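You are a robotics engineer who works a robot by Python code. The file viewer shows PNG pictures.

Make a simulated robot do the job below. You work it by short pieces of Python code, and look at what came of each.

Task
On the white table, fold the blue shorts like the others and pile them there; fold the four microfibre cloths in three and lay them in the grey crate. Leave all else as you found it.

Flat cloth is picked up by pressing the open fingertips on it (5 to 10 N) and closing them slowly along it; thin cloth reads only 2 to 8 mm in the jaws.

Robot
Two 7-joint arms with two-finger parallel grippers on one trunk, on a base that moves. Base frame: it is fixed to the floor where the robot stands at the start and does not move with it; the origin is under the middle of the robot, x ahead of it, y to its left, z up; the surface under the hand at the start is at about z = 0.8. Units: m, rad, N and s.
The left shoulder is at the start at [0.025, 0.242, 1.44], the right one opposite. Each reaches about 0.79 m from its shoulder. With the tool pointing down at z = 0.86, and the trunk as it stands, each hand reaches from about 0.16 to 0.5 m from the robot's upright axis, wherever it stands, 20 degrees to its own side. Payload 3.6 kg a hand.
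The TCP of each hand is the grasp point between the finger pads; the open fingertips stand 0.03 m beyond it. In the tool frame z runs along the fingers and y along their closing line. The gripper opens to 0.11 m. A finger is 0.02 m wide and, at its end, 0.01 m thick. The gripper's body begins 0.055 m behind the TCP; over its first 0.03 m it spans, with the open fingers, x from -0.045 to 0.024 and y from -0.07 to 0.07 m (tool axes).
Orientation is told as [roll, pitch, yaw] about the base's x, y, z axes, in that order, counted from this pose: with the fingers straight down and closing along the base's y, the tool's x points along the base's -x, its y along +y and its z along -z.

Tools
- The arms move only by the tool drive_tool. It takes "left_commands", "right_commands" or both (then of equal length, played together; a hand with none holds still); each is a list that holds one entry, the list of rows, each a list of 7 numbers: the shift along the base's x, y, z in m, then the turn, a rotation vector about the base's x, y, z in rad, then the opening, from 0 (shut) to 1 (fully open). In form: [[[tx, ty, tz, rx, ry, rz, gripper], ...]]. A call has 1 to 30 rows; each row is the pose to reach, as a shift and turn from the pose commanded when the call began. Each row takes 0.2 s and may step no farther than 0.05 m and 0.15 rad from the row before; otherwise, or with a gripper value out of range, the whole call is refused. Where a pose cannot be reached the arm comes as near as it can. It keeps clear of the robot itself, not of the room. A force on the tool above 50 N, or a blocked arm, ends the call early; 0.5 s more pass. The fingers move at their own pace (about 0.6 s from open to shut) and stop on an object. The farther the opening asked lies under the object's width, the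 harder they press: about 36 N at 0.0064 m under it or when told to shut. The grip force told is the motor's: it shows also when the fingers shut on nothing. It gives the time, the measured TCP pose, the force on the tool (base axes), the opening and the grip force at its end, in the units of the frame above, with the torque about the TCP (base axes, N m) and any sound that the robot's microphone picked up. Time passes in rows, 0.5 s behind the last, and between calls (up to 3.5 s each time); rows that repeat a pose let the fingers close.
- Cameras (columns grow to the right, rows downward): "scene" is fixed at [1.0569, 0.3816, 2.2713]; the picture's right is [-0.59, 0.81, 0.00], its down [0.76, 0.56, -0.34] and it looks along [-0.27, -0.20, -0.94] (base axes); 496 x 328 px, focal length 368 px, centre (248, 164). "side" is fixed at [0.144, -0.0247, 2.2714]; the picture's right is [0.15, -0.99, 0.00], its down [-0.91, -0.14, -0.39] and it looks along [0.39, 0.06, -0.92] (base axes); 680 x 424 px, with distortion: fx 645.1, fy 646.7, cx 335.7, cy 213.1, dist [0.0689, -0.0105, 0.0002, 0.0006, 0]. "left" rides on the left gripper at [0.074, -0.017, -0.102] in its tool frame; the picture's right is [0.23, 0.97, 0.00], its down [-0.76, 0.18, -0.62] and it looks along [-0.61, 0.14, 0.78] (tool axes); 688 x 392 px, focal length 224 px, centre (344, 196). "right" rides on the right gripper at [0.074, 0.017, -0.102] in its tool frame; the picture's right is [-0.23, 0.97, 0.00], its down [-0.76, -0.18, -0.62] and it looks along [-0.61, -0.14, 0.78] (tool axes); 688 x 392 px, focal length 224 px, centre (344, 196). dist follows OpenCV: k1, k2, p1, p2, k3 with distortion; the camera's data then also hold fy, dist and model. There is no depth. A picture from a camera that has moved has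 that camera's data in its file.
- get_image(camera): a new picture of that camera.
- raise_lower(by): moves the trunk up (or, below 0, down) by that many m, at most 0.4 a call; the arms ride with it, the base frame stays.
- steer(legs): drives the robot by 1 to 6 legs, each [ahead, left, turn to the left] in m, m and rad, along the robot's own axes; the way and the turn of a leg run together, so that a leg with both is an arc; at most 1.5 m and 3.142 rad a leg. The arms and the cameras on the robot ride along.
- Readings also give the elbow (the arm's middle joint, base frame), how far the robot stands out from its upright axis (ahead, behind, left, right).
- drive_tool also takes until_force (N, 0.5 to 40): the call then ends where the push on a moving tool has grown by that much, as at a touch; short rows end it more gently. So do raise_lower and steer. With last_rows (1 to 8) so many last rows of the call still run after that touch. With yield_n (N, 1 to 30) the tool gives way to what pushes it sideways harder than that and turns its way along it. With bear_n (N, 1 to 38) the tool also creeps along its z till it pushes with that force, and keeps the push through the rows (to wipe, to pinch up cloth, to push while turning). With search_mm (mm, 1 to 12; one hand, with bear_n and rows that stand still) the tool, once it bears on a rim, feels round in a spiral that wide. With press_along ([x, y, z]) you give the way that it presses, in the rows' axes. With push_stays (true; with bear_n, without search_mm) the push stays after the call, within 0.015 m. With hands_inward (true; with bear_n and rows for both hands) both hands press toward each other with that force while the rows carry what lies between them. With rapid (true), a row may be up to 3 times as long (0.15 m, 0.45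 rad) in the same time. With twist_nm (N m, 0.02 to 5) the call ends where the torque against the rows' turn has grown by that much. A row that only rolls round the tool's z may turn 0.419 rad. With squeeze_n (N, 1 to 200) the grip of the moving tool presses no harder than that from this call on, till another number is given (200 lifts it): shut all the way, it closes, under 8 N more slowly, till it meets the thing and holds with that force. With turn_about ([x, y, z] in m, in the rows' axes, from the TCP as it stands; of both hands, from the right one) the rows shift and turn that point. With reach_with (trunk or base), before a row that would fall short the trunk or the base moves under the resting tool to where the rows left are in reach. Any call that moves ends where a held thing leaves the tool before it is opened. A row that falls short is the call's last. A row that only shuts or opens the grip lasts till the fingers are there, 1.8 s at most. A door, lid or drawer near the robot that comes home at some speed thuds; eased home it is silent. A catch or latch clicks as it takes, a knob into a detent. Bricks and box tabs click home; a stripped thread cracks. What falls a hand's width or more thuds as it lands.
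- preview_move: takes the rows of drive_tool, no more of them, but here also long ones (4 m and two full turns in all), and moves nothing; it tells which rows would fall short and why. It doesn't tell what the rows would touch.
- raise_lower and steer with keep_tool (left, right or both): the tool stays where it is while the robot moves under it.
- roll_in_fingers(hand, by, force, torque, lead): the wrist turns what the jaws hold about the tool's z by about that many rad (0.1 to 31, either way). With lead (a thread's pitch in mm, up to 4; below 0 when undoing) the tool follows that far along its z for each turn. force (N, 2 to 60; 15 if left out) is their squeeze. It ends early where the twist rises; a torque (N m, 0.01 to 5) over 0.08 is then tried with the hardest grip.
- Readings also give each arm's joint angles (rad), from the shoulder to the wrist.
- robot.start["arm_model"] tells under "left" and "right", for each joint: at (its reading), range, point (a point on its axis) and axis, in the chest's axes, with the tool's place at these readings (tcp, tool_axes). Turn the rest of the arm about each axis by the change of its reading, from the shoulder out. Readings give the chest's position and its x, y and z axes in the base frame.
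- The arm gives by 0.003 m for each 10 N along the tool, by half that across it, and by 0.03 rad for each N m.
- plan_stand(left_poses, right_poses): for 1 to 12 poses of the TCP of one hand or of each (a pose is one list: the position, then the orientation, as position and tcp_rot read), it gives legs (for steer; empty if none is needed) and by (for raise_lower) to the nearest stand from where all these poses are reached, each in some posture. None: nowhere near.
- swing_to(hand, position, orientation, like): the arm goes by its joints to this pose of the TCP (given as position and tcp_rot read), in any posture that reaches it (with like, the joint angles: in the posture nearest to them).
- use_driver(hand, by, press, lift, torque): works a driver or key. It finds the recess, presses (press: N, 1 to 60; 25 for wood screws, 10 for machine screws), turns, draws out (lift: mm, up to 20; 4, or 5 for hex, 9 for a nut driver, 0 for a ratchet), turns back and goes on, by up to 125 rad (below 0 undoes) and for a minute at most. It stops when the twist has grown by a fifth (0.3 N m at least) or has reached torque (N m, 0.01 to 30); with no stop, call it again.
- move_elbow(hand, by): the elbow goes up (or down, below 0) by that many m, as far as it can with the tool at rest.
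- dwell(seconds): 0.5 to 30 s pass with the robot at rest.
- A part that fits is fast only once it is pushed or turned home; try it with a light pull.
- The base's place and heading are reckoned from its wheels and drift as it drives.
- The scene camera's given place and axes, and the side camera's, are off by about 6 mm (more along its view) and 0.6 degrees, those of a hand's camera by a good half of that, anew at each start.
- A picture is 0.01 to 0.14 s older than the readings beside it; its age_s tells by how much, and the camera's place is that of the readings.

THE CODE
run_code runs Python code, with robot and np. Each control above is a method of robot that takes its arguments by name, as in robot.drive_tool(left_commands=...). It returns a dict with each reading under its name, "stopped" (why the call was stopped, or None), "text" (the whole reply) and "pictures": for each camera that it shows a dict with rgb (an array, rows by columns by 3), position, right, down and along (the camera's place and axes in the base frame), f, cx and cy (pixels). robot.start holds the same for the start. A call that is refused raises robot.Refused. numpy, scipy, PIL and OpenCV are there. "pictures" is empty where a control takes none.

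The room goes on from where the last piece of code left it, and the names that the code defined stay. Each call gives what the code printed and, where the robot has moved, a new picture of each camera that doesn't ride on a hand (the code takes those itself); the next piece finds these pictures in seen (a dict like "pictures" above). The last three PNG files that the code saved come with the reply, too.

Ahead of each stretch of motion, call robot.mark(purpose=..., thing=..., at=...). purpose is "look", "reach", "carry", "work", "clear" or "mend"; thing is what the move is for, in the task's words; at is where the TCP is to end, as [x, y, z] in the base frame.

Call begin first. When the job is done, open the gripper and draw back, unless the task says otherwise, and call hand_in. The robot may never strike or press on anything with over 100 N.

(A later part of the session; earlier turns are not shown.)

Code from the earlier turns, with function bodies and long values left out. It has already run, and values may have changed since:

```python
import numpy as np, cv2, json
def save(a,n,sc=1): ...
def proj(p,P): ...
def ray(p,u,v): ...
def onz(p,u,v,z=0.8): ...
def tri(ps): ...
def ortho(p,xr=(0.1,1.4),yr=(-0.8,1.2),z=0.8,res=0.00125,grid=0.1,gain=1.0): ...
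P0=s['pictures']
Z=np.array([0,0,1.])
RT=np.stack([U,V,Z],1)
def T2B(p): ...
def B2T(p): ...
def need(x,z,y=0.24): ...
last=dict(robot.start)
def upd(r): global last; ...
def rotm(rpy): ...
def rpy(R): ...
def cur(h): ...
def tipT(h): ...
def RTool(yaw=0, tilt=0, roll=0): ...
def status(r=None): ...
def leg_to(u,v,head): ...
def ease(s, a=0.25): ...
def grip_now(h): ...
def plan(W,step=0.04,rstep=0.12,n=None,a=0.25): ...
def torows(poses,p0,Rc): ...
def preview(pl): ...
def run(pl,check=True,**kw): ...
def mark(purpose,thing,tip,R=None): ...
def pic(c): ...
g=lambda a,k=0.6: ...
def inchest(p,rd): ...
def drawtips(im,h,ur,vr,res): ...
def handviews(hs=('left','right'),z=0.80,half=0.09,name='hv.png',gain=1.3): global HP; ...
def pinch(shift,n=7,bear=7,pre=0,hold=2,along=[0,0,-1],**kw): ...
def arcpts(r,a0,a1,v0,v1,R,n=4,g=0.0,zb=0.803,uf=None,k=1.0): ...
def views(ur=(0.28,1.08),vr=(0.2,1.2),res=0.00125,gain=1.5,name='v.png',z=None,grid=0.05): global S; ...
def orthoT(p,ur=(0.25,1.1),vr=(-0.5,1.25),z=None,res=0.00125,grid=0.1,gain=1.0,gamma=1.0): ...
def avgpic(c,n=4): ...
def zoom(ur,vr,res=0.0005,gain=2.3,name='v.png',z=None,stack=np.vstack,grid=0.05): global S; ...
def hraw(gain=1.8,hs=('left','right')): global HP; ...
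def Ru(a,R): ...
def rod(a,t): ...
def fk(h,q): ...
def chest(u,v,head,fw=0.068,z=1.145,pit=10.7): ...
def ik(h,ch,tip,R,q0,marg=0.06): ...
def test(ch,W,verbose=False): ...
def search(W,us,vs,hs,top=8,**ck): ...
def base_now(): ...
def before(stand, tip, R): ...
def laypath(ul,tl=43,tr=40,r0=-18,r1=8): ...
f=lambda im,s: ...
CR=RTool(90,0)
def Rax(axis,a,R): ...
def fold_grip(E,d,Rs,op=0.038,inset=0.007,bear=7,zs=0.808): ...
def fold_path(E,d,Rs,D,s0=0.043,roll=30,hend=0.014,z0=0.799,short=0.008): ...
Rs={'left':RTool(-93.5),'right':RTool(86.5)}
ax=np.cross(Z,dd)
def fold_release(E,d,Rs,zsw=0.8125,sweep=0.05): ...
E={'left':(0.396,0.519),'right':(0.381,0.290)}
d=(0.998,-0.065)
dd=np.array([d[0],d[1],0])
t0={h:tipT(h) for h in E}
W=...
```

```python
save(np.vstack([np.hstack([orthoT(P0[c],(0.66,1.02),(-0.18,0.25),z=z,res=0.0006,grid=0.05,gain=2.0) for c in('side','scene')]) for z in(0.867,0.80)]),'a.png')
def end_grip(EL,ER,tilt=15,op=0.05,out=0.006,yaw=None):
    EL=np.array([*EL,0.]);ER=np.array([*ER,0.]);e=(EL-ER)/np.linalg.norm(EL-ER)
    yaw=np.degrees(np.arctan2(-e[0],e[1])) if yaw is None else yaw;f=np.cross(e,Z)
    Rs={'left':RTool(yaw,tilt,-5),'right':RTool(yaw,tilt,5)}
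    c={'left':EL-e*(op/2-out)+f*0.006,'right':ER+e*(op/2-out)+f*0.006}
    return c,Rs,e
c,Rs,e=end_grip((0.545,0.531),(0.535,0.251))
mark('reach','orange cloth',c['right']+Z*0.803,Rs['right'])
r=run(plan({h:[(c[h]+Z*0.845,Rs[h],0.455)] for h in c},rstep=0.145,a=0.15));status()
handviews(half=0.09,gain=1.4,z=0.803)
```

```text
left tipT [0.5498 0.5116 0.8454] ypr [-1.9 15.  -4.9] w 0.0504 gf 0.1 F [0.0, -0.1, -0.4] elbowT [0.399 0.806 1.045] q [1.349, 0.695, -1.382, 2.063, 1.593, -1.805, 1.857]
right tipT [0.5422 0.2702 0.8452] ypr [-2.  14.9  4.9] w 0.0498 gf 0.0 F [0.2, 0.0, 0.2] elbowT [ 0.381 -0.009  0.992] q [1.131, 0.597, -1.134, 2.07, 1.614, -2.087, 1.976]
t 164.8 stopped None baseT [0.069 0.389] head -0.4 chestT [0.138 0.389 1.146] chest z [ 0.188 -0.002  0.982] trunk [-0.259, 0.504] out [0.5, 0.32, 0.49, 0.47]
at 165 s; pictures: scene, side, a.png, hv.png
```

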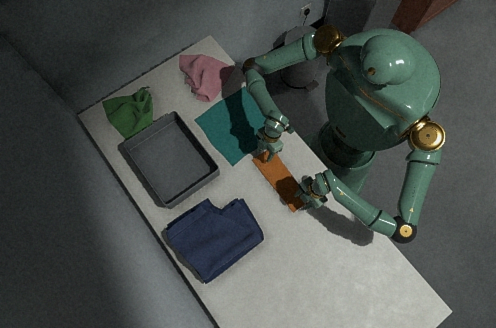

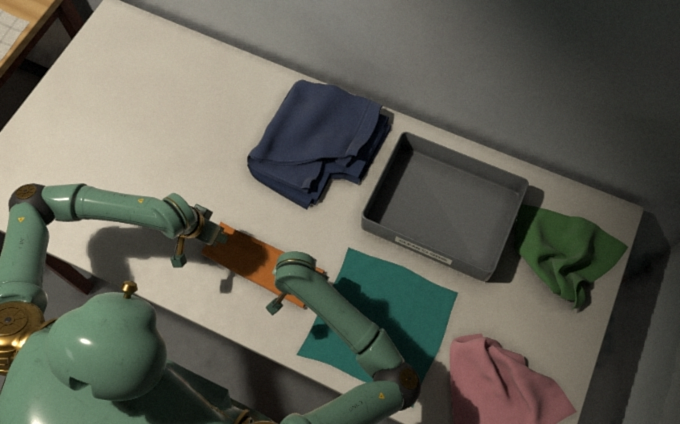

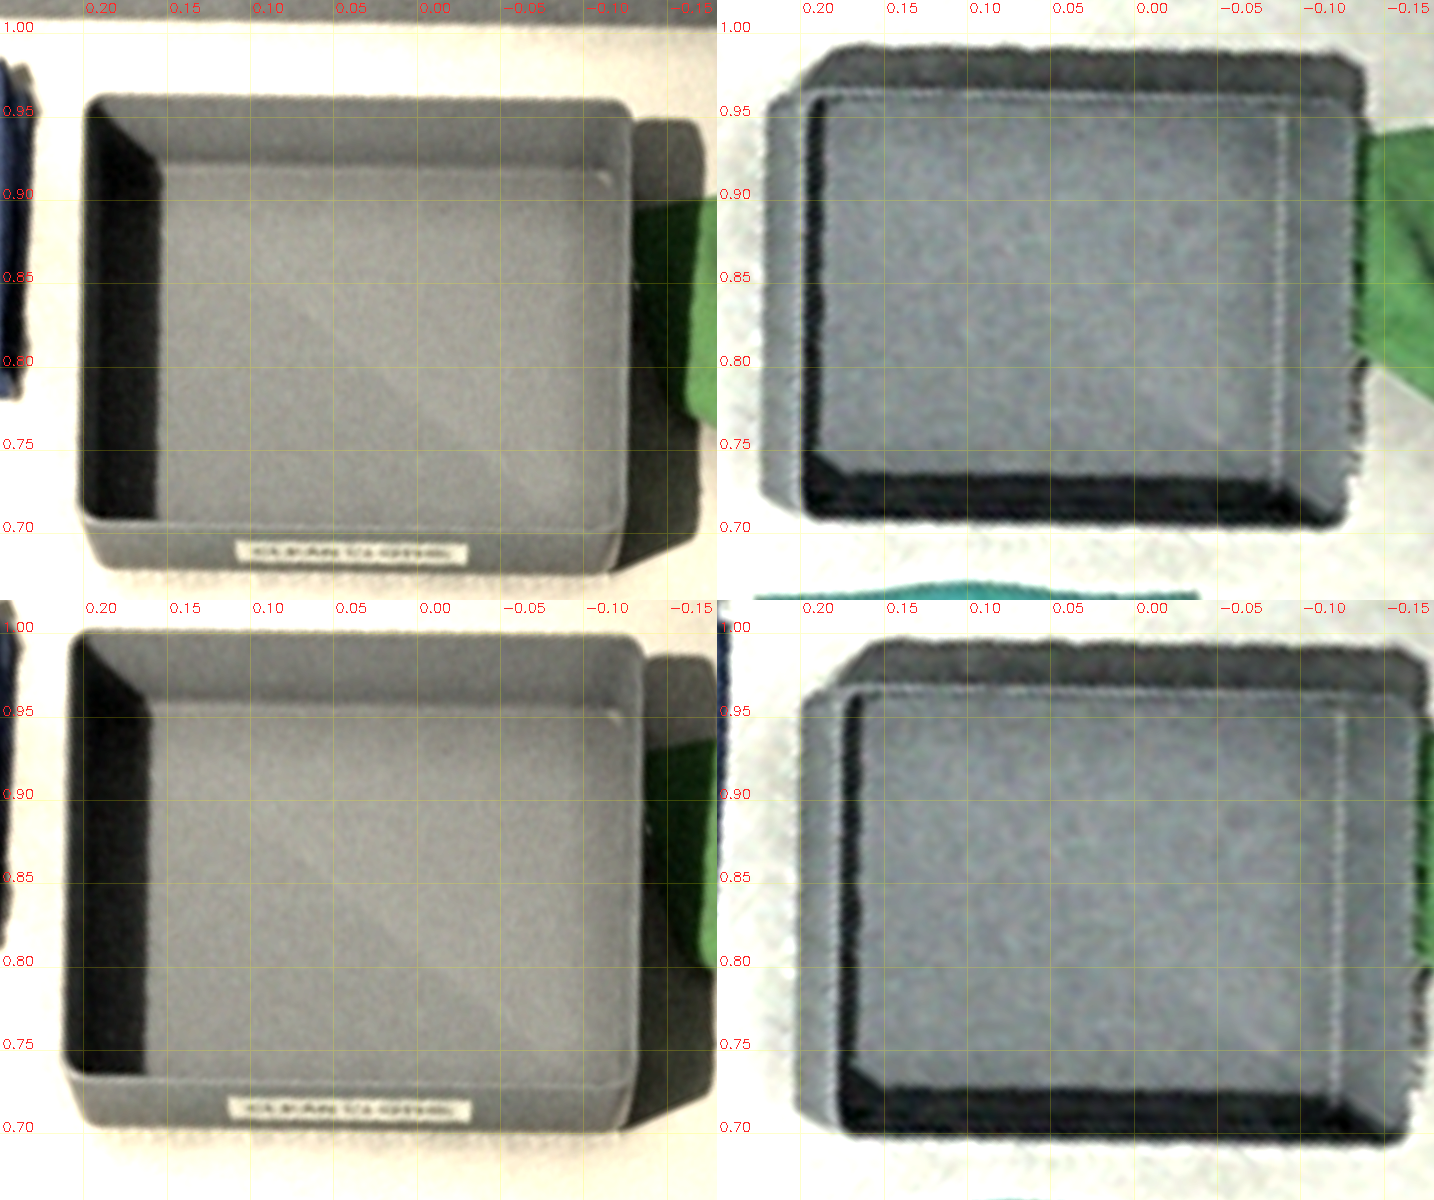

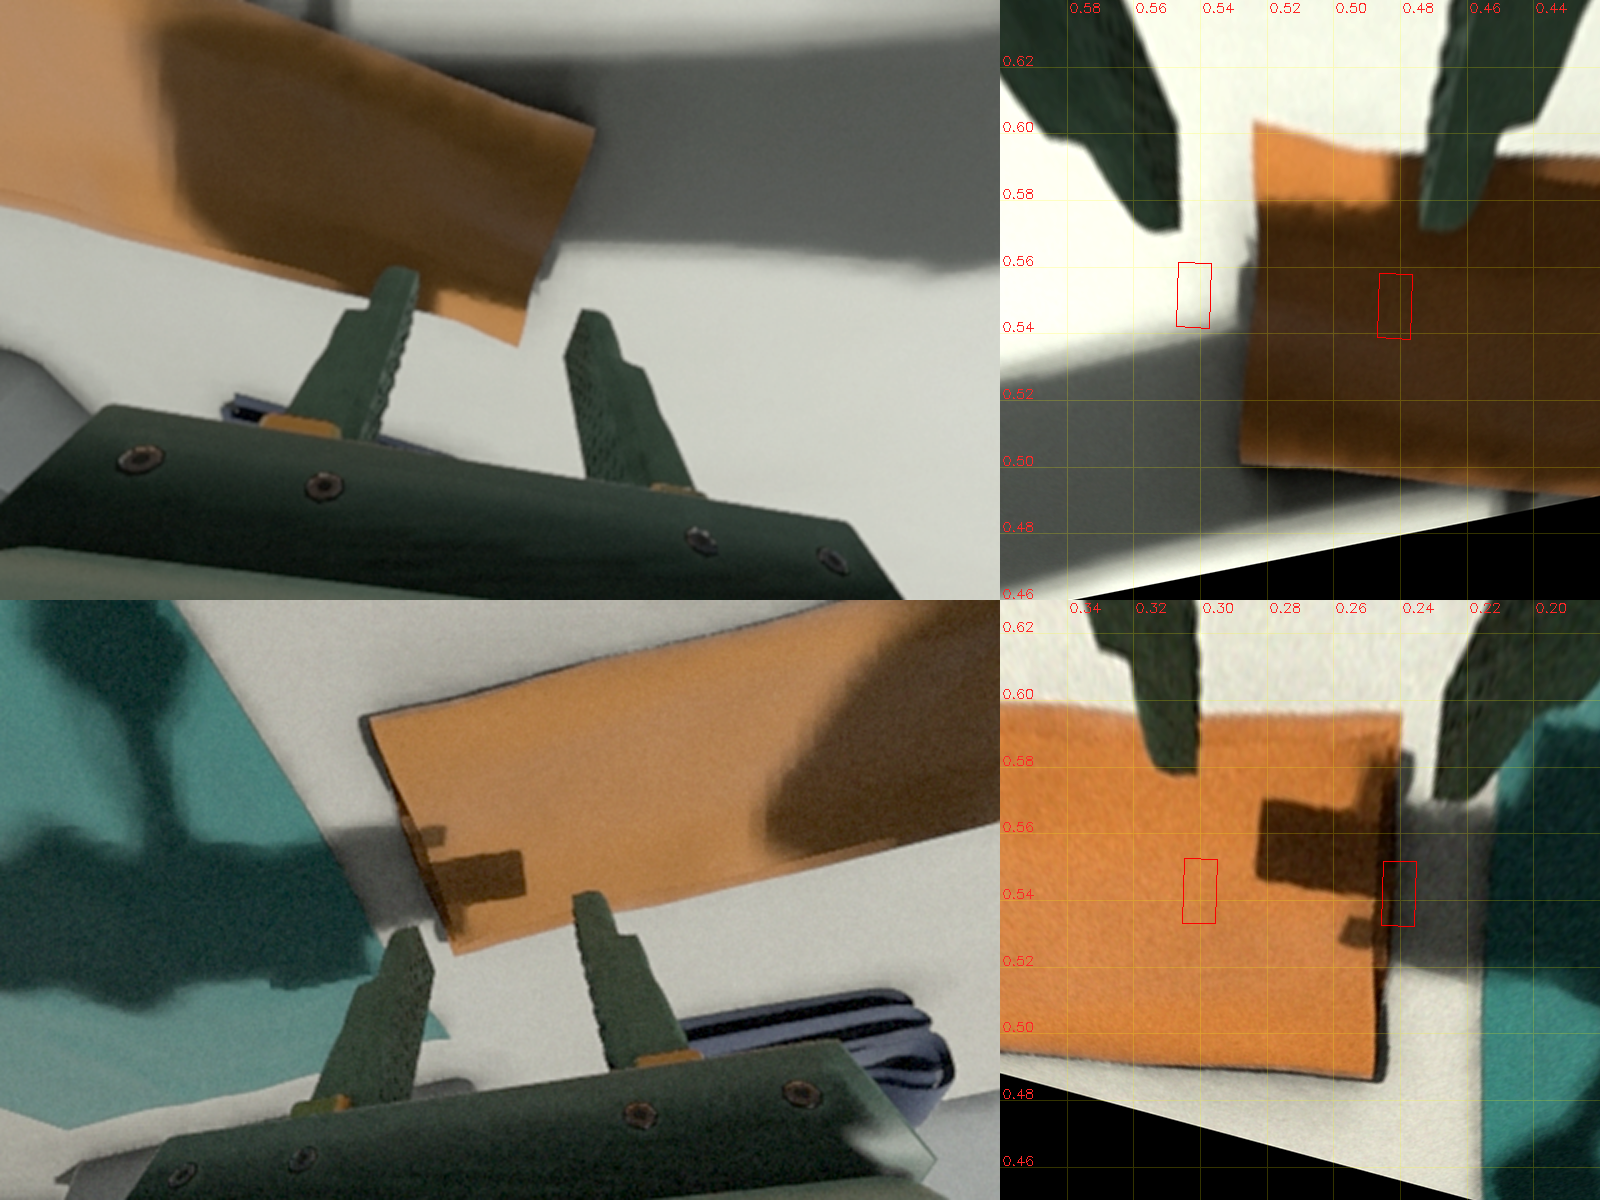

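```python
def end_pinch(c,Rs,e,op=0.05,zs=0.812):
    r=run(plan({h:[(c[h]+Z*zs,Rs[h],op/0.11)] for h in c}))
    if not r: return
    s=op/2-0.006
    r=pinch({'left':-e*s,'right':e*s},n=7,bear=7,pre=5,hold=4)
    print({h:(last[h+'_width'],last[h+'_grasp_force'],round(tipT(h)[2],4),last[h+'_contact_force']) for h in c},[l for l in r['text'].split('\n') if 'reach' in l]);return r
c,Rs,e=end_grip((0.545,0.524),(0.537,0.245))
r=end_pinch(c,Rs,e)
mark('carry','orange cloth',[0.915,-0.05,0.815],Rs['right'])
t0={h:tipT(h) for h in c}
r=run(plan({h:[(t0[h]+Z*0.03,None,0),(t0[h]+Z*0.125+[0.07,0,0],None,0)] for h in c},step=0.028));status()
zoom((0.40,0.72),(0.18,0.6),res=0.0005,stack=np.hstack,gain=1.2,z=0.91);hraw(1.3)
```

```text
{'left': (0.009, 35.9, np.float64(0.8054), [0.6, 1.2, 7.1]), 'right': (0.0093, 36.2, np.float64(0.8059), [-0.6, -1.7, 6.6])} []
left tipT [0.6202 0.4863 0.927 ] ypr [-1.8 14.9 -5.2] w 0.0084 gf 35.3 F [-0.2, -0.3, -0.3] elbowT [0.438 0.764 1.093] q [1.559, 0.539, -1.321, 1.78, 1.836, -1.899, 1.765]
right tipT [0.6134 0.2827 0.9279] ypr [-1.7 14.9  4.8] w 0.009 gf 36.1 F [0.6, 0.2, -0.3] elbowT [0.426 0.025 1.047] q [1.375, 0.476, -1.082, 1.801, 1.84, -2.183, 1.908]
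t 171.1 stopped None baseT [0.069 0.389] head -0.4 chestT [0.137 0.389 1.146] chest z [ 0.188 -0.002  0.982] trunk [-0.259, 0.504] out [0.57, 0.32, 0.45, 0.43]
at 171 s; pictures: scene, side, v.png, hands.png
```

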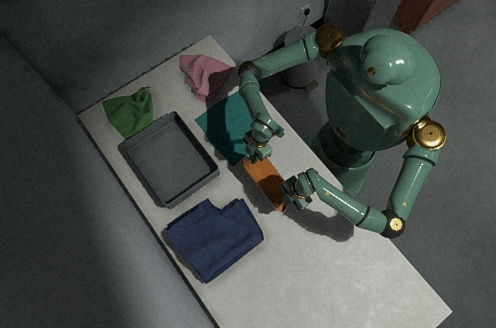

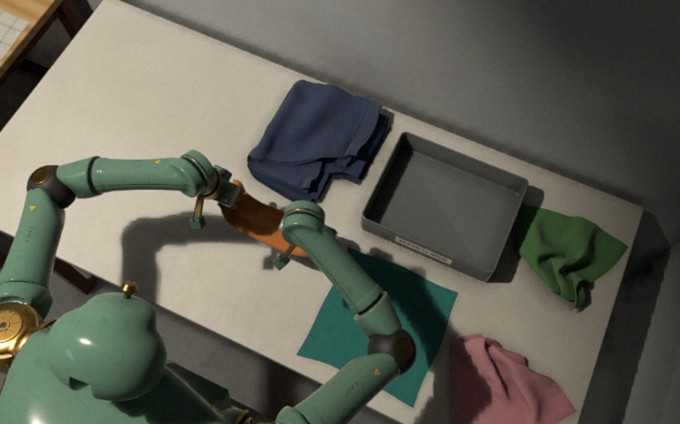

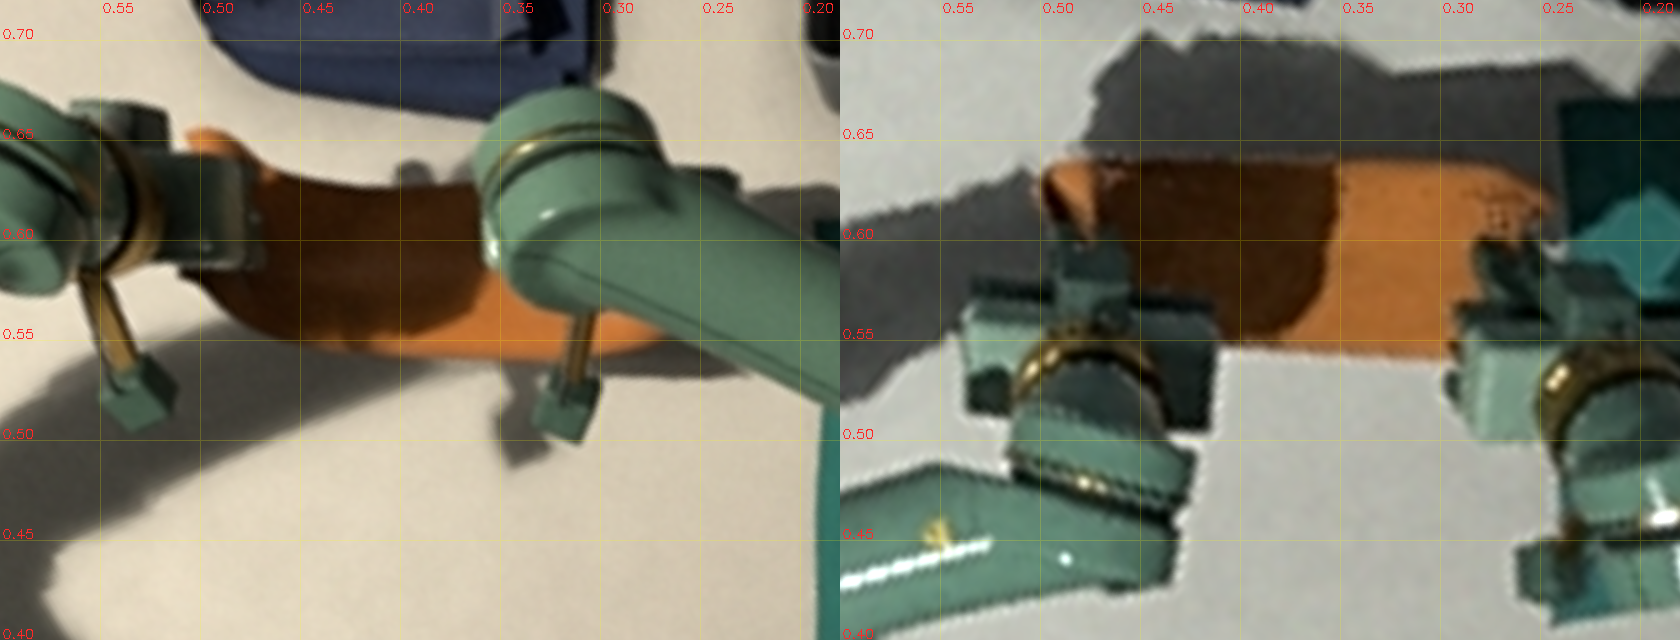

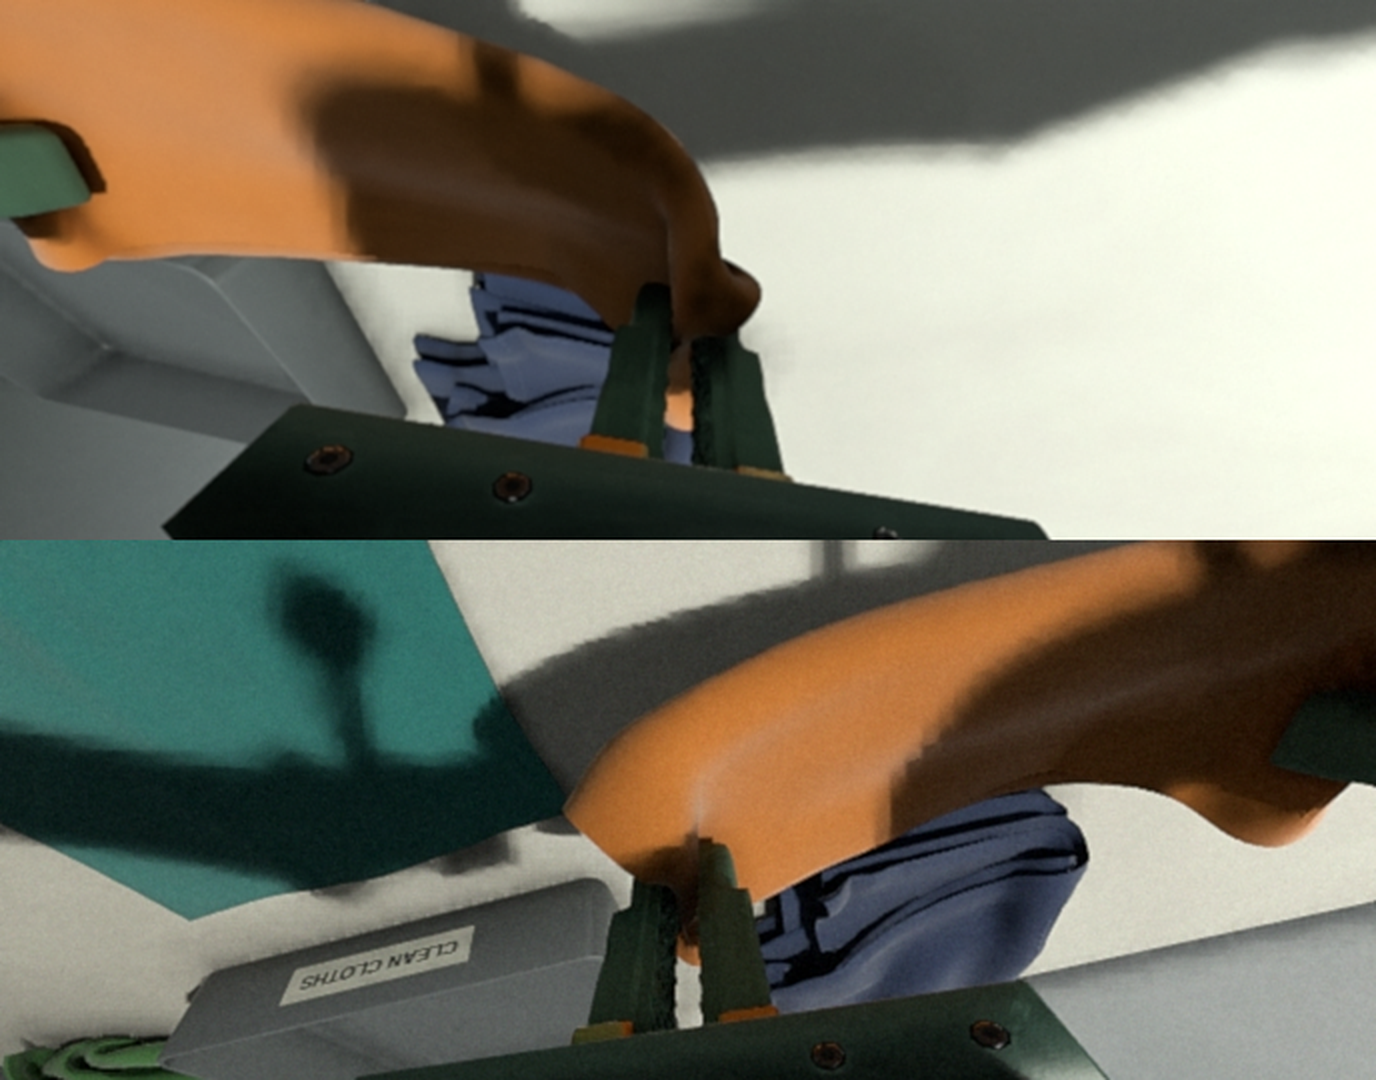

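```python
import inspect
status()
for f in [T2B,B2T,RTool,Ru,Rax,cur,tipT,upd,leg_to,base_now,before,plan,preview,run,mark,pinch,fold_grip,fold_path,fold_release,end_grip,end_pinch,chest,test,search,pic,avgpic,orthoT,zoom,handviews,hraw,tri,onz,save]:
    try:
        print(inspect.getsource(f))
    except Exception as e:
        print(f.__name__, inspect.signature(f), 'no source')
```

```text
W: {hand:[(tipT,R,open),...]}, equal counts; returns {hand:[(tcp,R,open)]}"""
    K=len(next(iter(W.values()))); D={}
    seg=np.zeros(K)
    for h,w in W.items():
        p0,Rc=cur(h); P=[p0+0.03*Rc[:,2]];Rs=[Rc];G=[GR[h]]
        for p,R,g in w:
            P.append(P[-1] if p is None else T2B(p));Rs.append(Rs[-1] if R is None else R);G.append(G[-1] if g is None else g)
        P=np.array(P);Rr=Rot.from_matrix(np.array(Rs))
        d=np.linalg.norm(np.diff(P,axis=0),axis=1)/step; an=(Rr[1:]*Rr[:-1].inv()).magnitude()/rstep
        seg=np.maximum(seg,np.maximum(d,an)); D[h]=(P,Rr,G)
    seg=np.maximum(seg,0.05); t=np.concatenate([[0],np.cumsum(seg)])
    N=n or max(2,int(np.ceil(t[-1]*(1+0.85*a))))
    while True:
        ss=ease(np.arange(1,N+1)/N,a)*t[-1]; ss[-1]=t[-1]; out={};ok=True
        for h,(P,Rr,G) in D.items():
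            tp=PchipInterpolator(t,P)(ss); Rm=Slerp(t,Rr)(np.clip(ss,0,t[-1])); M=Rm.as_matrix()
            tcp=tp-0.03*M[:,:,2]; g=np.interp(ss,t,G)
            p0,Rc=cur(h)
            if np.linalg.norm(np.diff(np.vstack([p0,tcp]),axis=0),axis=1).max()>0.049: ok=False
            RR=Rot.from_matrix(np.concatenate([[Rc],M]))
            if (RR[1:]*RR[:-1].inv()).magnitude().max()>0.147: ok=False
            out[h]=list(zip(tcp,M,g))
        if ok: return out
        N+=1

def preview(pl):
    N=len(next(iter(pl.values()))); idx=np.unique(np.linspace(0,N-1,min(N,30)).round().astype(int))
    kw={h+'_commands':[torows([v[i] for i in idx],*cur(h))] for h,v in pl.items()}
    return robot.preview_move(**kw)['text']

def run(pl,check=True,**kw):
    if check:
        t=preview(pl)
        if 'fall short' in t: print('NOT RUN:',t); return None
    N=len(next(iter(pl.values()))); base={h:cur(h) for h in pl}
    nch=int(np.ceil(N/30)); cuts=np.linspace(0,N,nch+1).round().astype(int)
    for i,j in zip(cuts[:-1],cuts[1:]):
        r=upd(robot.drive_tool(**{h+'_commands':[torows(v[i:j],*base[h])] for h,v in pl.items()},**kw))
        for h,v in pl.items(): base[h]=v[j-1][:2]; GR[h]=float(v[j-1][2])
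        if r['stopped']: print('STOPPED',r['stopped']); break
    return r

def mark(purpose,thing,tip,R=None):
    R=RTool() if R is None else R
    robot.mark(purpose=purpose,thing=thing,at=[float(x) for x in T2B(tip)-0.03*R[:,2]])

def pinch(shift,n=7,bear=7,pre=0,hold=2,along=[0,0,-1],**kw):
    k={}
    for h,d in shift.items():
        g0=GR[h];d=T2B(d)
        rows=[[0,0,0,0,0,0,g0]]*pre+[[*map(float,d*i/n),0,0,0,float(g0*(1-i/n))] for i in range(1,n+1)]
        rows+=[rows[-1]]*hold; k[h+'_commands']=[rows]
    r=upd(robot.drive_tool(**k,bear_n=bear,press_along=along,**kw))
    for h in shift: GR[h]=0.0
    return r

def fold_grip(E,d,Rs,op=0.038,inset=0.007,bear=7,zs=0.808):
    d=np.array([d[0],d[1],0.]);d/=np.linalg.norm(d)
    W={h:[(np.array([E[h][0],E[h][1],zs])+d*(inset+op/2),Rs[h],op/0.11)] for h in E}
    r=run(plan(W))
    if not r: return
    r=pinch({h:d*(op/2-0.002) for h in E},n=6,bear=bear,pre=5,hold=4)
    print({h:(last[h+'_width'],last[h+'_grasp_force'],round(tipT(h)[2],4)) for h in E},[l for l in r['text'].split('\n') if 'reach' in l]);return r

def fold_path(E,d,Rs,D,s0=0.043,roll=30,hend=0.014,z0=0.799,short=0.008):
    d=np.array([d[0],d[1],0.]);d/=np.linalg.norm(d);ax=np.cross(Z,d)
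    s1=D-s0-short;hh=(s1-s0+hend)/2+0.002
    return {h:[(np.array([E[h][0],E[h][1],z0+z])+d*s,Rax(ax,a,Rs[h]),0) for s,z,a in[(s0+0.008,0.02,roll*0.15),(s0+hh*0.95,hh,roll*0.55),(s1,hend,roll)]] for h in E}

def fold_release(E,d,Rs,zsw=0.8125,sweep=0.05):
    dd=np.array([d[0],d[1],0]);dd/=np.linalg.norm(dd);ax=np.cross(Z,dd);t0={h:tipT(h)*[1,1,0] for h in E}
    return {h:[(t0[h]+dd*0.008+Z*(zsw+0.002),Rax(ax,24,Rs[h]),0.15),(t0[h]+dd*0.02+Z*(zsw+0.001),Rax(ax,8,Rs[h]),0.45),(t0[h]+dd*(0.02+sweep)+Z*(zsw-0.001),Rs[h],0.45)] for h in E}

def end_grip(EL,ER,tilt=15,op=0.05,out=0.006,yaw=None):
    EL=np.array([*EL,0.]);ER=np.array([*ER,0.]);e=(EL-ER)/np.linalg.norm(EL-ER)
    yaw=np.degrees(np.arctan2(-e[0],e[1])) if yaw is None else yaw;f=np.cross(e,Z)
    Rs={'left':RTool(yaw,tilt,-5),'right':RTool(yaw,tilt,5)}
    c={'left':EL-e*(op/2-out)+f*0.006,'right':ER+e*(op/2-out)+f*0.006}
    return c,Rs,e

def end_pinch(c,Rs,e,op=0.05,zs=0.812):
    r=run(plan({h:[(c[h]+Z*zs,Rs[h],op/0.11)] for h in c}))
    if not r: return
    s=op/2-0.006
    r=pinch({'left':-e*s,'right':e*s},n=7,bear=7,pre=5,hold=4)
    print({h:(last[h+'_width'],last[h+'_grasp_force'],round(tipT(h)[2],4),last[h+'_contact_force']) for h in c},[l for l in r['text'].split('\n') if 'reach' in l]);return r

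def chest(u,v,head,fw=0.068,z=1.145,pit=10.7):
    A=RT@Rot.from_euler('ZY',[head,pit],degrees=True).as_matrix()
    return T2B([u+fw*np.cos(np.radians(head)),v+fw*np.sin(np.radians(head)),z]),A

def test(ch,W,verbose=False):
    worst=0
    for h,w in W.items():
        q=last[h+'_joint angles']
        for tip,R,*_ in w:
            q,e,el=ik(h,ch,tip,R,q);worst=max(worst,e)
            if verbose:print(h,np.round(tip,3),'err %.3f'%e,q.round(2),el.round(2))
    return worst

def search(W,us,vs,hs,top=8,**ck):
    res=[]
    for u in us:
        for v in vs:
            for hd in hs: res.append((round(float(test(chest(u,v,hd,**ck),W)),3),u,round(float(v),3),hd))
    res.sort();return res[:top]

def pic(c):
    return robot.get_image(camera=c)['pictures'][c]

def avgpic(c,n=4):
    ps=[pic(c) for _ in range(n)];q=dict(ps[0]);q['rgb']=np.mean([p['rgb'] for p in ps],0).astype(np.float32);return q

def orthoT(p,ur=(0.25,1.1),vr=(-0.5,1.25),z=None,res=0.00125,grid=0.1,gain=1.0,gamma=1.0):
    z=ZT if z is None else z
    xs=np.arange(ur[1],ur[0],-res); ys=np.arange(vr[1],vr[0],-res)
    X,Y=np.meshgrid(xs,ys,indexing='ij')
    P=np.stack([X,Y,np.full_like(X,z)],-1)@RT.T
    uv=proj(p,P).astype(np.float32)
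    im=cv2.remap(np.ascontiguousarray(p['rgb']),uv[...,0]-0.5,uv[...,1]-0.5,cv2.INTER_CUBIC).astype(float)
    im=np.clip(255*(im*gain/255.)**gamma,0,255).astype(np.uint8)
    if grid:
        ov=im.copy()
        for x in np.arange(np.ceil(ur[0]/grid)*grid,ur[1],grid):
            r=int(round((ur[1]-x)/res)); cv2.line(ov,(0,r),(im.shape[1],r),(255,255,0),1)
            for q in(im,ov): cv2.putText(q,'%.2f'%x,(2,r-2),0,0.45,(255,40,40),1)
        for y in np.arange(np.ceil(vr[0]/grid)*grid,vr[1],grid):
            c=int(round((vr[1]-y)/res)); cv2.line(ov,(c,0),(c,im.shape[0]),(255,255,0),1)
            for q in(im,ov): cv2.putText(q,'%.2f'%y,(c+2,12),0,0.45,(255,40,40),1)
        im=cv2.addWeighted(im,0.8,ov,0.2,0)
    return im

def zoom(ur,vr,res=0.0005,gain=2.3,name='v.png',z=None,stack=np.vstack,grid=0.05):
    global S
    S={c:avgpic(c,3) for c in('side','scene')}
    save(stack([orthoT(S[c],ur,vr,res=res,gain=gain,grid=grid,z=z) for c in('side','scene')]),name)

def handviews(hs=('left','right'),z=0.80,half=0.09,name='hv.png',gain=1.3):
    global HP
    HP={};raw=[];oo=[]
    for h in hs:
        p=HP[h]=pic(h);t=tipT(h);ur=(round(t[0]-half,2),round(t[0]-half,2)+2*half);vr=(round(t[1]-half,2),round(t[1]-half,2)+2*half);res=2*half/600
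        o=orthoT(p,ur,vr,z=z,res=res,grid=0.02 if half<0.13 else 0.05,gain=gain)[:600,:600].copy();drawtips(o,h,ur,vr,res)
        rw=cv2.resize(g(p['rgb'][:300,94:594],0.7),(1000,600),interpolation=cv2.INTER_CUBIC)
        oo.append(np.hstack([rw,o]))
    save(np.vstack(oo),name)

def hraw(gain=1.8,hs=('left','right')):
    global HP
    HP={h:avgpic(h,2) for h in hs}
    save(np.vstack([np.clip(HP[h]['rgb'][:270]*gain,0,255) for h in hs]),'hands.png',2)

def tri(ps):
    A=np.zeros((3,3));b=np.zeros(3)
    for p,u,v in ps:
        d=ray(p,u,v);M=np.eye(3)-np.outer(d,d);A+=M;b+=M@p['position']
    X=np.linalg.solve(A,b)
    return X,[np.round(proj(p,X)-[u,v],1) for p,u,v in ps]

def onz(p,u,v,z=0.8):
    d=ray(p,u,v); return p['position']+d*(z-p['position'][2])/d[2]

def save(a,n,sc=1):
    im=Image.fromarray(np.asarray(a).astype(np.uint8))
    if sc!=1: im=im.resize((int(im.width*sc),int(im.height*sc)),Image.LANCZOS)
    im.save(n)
at 171 s; pictures: none, as the robot has not moved
```

```python
status()
S={c:avgpic(c,3) for c in('side','scene')}
save(np.clip(S['side']['rgb']*1.3,0,255),'side.png',2)
save(np.clip(S['scene']['rgb']*1.3,0,255),'scene.png',2.5)
```

```text
left tipT [0.6202 0.4863 0.927 ] ypr [-1.8 14.9 -5.2] w 0.0084 gf 35.3 F [-0.2, -0.3, -0.3] elbowT [0.438 0.764 1.093] q [1.559, 0.539, -1.321, 1.78, 1.836, -1.899, 1.765]
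right tipT [0.6134 0.2827 0.9279] ypr [-1.7 14.9  4.8] w 0.009 gf 36.1 F [0.6, 0.2, -0.3] elbowT [0.426 0.025 1.047] q [1.375, 0.476, -1.082, 1.801, 1.84, -2.183, 1.908]
t 171.1 stopped None baseT [0.069 0.389] head -0.4 chestT [0.137 0.389 1.146] chest z [ 0.188 -0.002  0.982] trunk [-0.259, 0.504] out [0.57, 0.32, 0.45, 0.43]
at 171 s; pictures: side.png, scene.png
```

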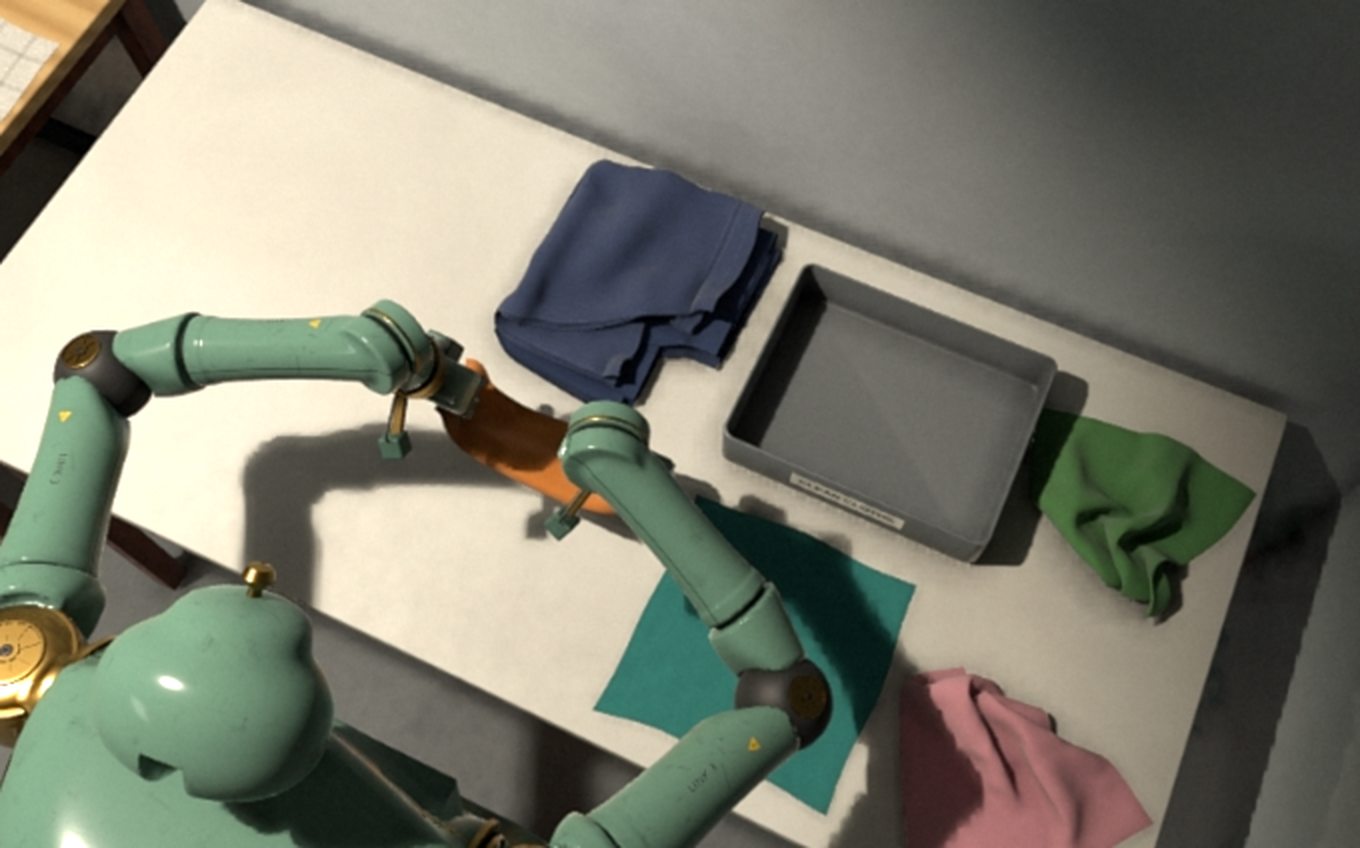

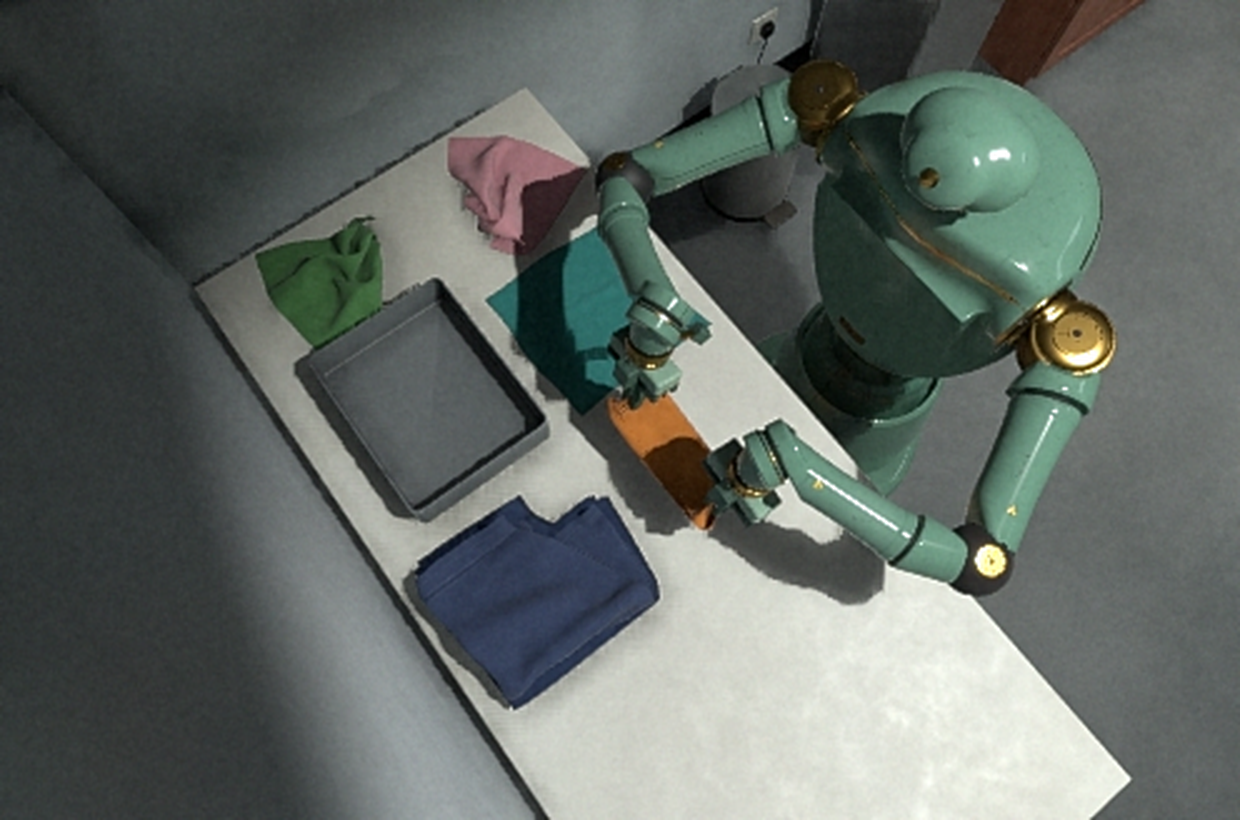

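```python
hraw(1.3)
for tilt in (20,25,30):
    W={'left':[((0.82,0.15,0.965),RTool(0,20,0)),((0.915,0.15,0.92),RTool(0,tilt,3)),((0.915,0.15,0.812),RTool(0,tilt,5))],
       'right':[((0.82,-0.054,0.965),RTool(0,20,0)),((0.915,-0.054,0.92),RTool(0,tilt,-3)),((0.915,-0.054,0.812),RTool(0,tilt,-5))]}
    print(tilt,[round(test(chest(u,0.048,0),W),4) for u in (0.15,0.165,0.18)])
print(RT.T@RTool(0,0,5)[:,2])
```

```text
20 [np.float64(0.0294), np.float64(0.0182), np.float64(0.0072)]
25 [np.float64(0.0179), np.float64(0.0066), np.float64(0.0002)]
30 [np.float64(0.0069), np.float64(0.0003), np.float64(0.0002)]
[ 3.19816060e-18  8.71557427e-02 -9.96194698e-01]
at 171 s; pictures: hands.png
```

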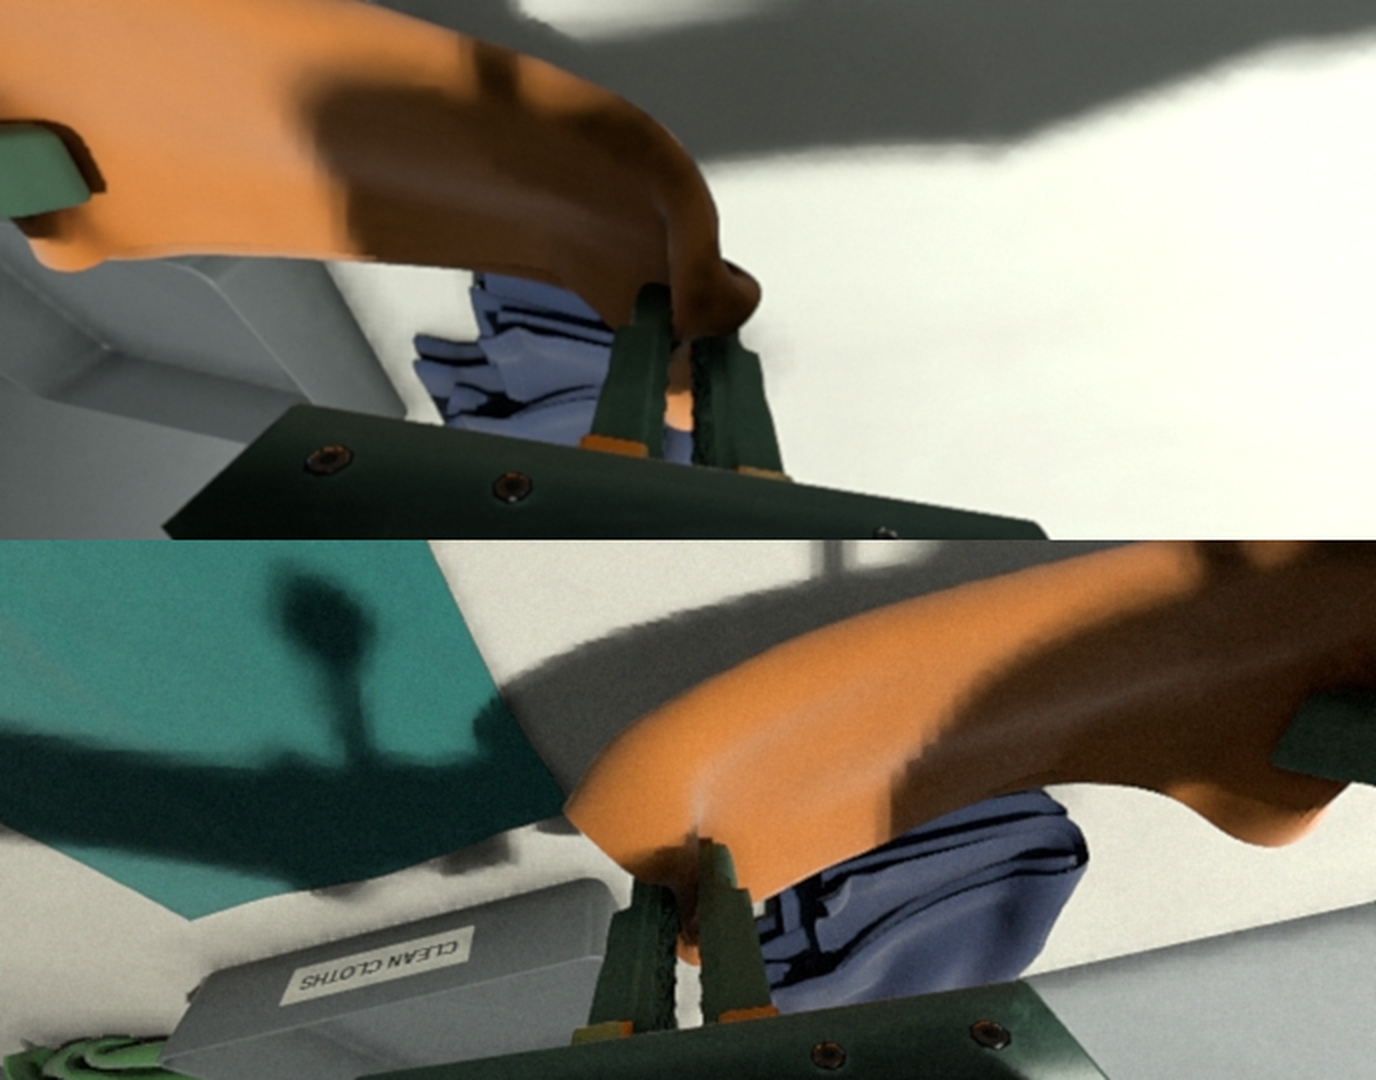

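```python
stand=(0.18,0.048,0)
mark('carry','orange cloth',(0.912,0.048,0.815),RTool(0,25,0))
W={}
for h,s in(('left',1),('right',-1)):
    p,R=before(stand,(0.86,0.048+s*0.103,0.955),RTool(0,22,-s*1))
    # before() turns R about z in base axes
    W[h]=[(p,R,0)]
print({h:W[h][0][0].round(3) for h in W})
r=run(plan(W,step=0.025))
if r and not r['stopped']:
    r=upd(robot.steer(legs=[leg_to(*stand)]))
    print(r['text'][:300])
status()
hraw(1.3)
zoom((0.6,1.08),(-0.25,0.35),res=0.0008,gain=1.4,z=0.868,stack=np.hstack)
```

```text
{'left': array([0.749, 0.487, 0.955]), 'right': array([0.748, 0.281, 0.955])}
t: 176.0
left_position: [0.8581, -0.0838, 0.982]
left_tcp_rot: [-0.019, -0.382, -0.267]
left_contact_force: [-0.2, -0.4, -0.2]
left_wrist_torque: [0.02, 0.01, -0.03]
left_width: 0.0084
left_grasp_force: 35.8
left_joint angles: [1.621, 0.297, -1.265, 1.211, 1.642, -1.817, 1.422]
left_elbow: [0.6459, 
left tipT [0.8602 0.1495 0.9542] ypr [ 0.3 21.9 -1.1] w 0.0084 gf 35.8 F [-0.2, -0.4, -0.2] elbowT [0.572 0.352 1.109] q [1.621, 0.297, -1.265, 1.211, 1.642, -1.817, 1.422]
right tipT [ 0.8614 -0.0566  0.9543] ypr [ 0.2 22.1  1.4] w 0.009 gf 35.3 F [0.4, 0.0, 0.3] elbowT [ 0.571 -0.245  1.072] q [1.478, 0.237, -0.998, 1.215, 1.511, -1.995, 1.417]
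t 176.0 stopped None baseT [0.183 0.044] head 0.3 chestT [0.25  0.045 1.146] chest z [0.188 0.001 0.982] trunk [-0.259, 0.504] out [0.69, 0.31, 0.38, 0.37]
at 176 s; pictures: scene, side, hands.png, v.png
```

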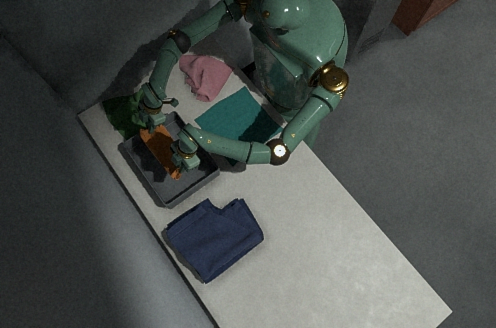

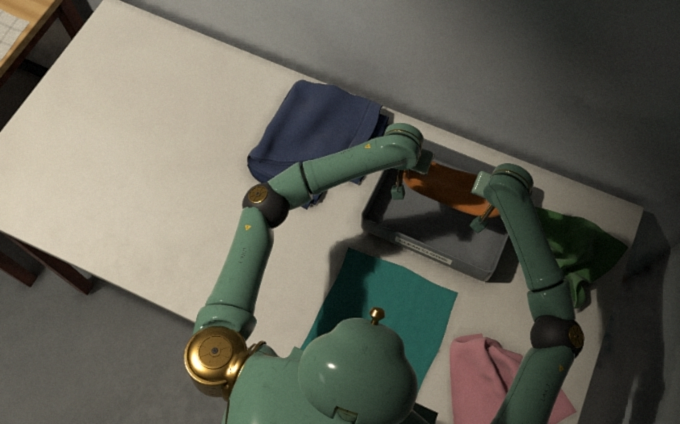

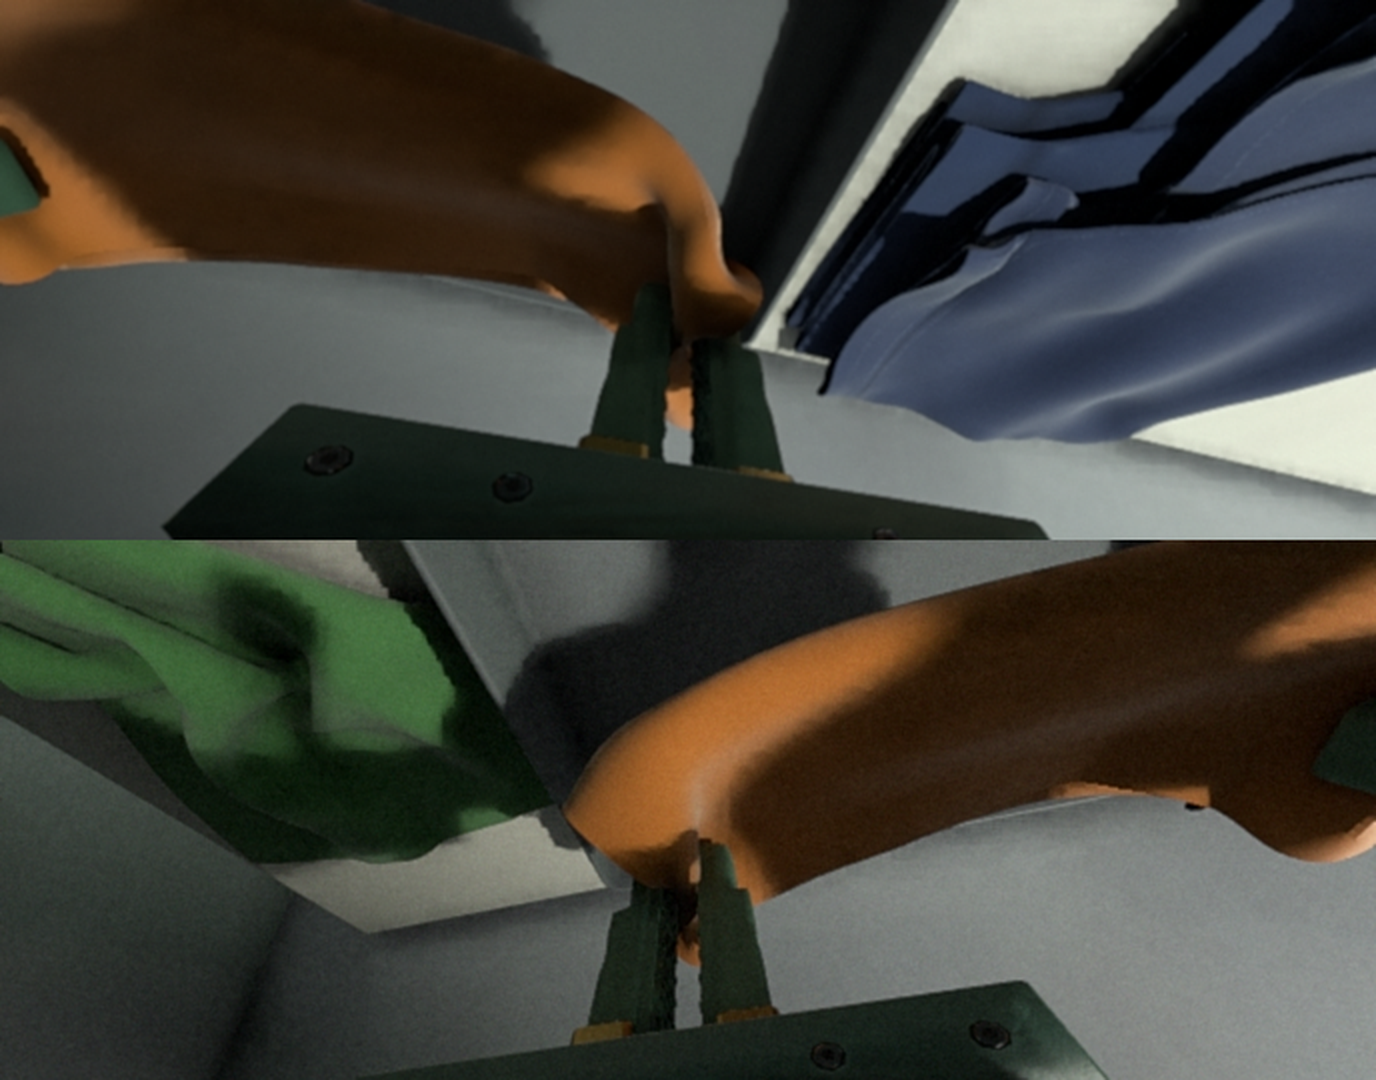

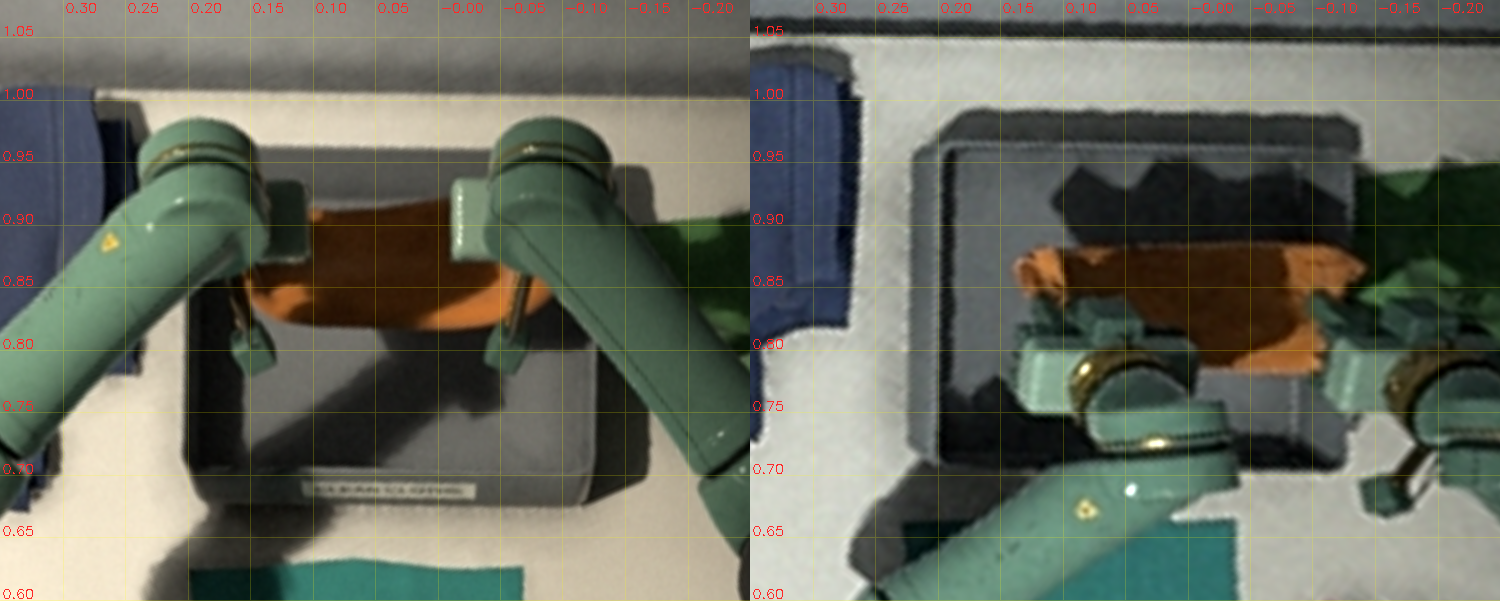

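```python
HP={h:avgpic(h,3) for h in('left','right')}
save(np.vstack([orthoT(HP[h],(0.68,1.04),(-0.2,0.3),z=0.868,res=0.0006,grid=0.02,gain=1.6) for h in HP]),'hv.png')
```

```text
at 176 s; pictures: hv.png
```

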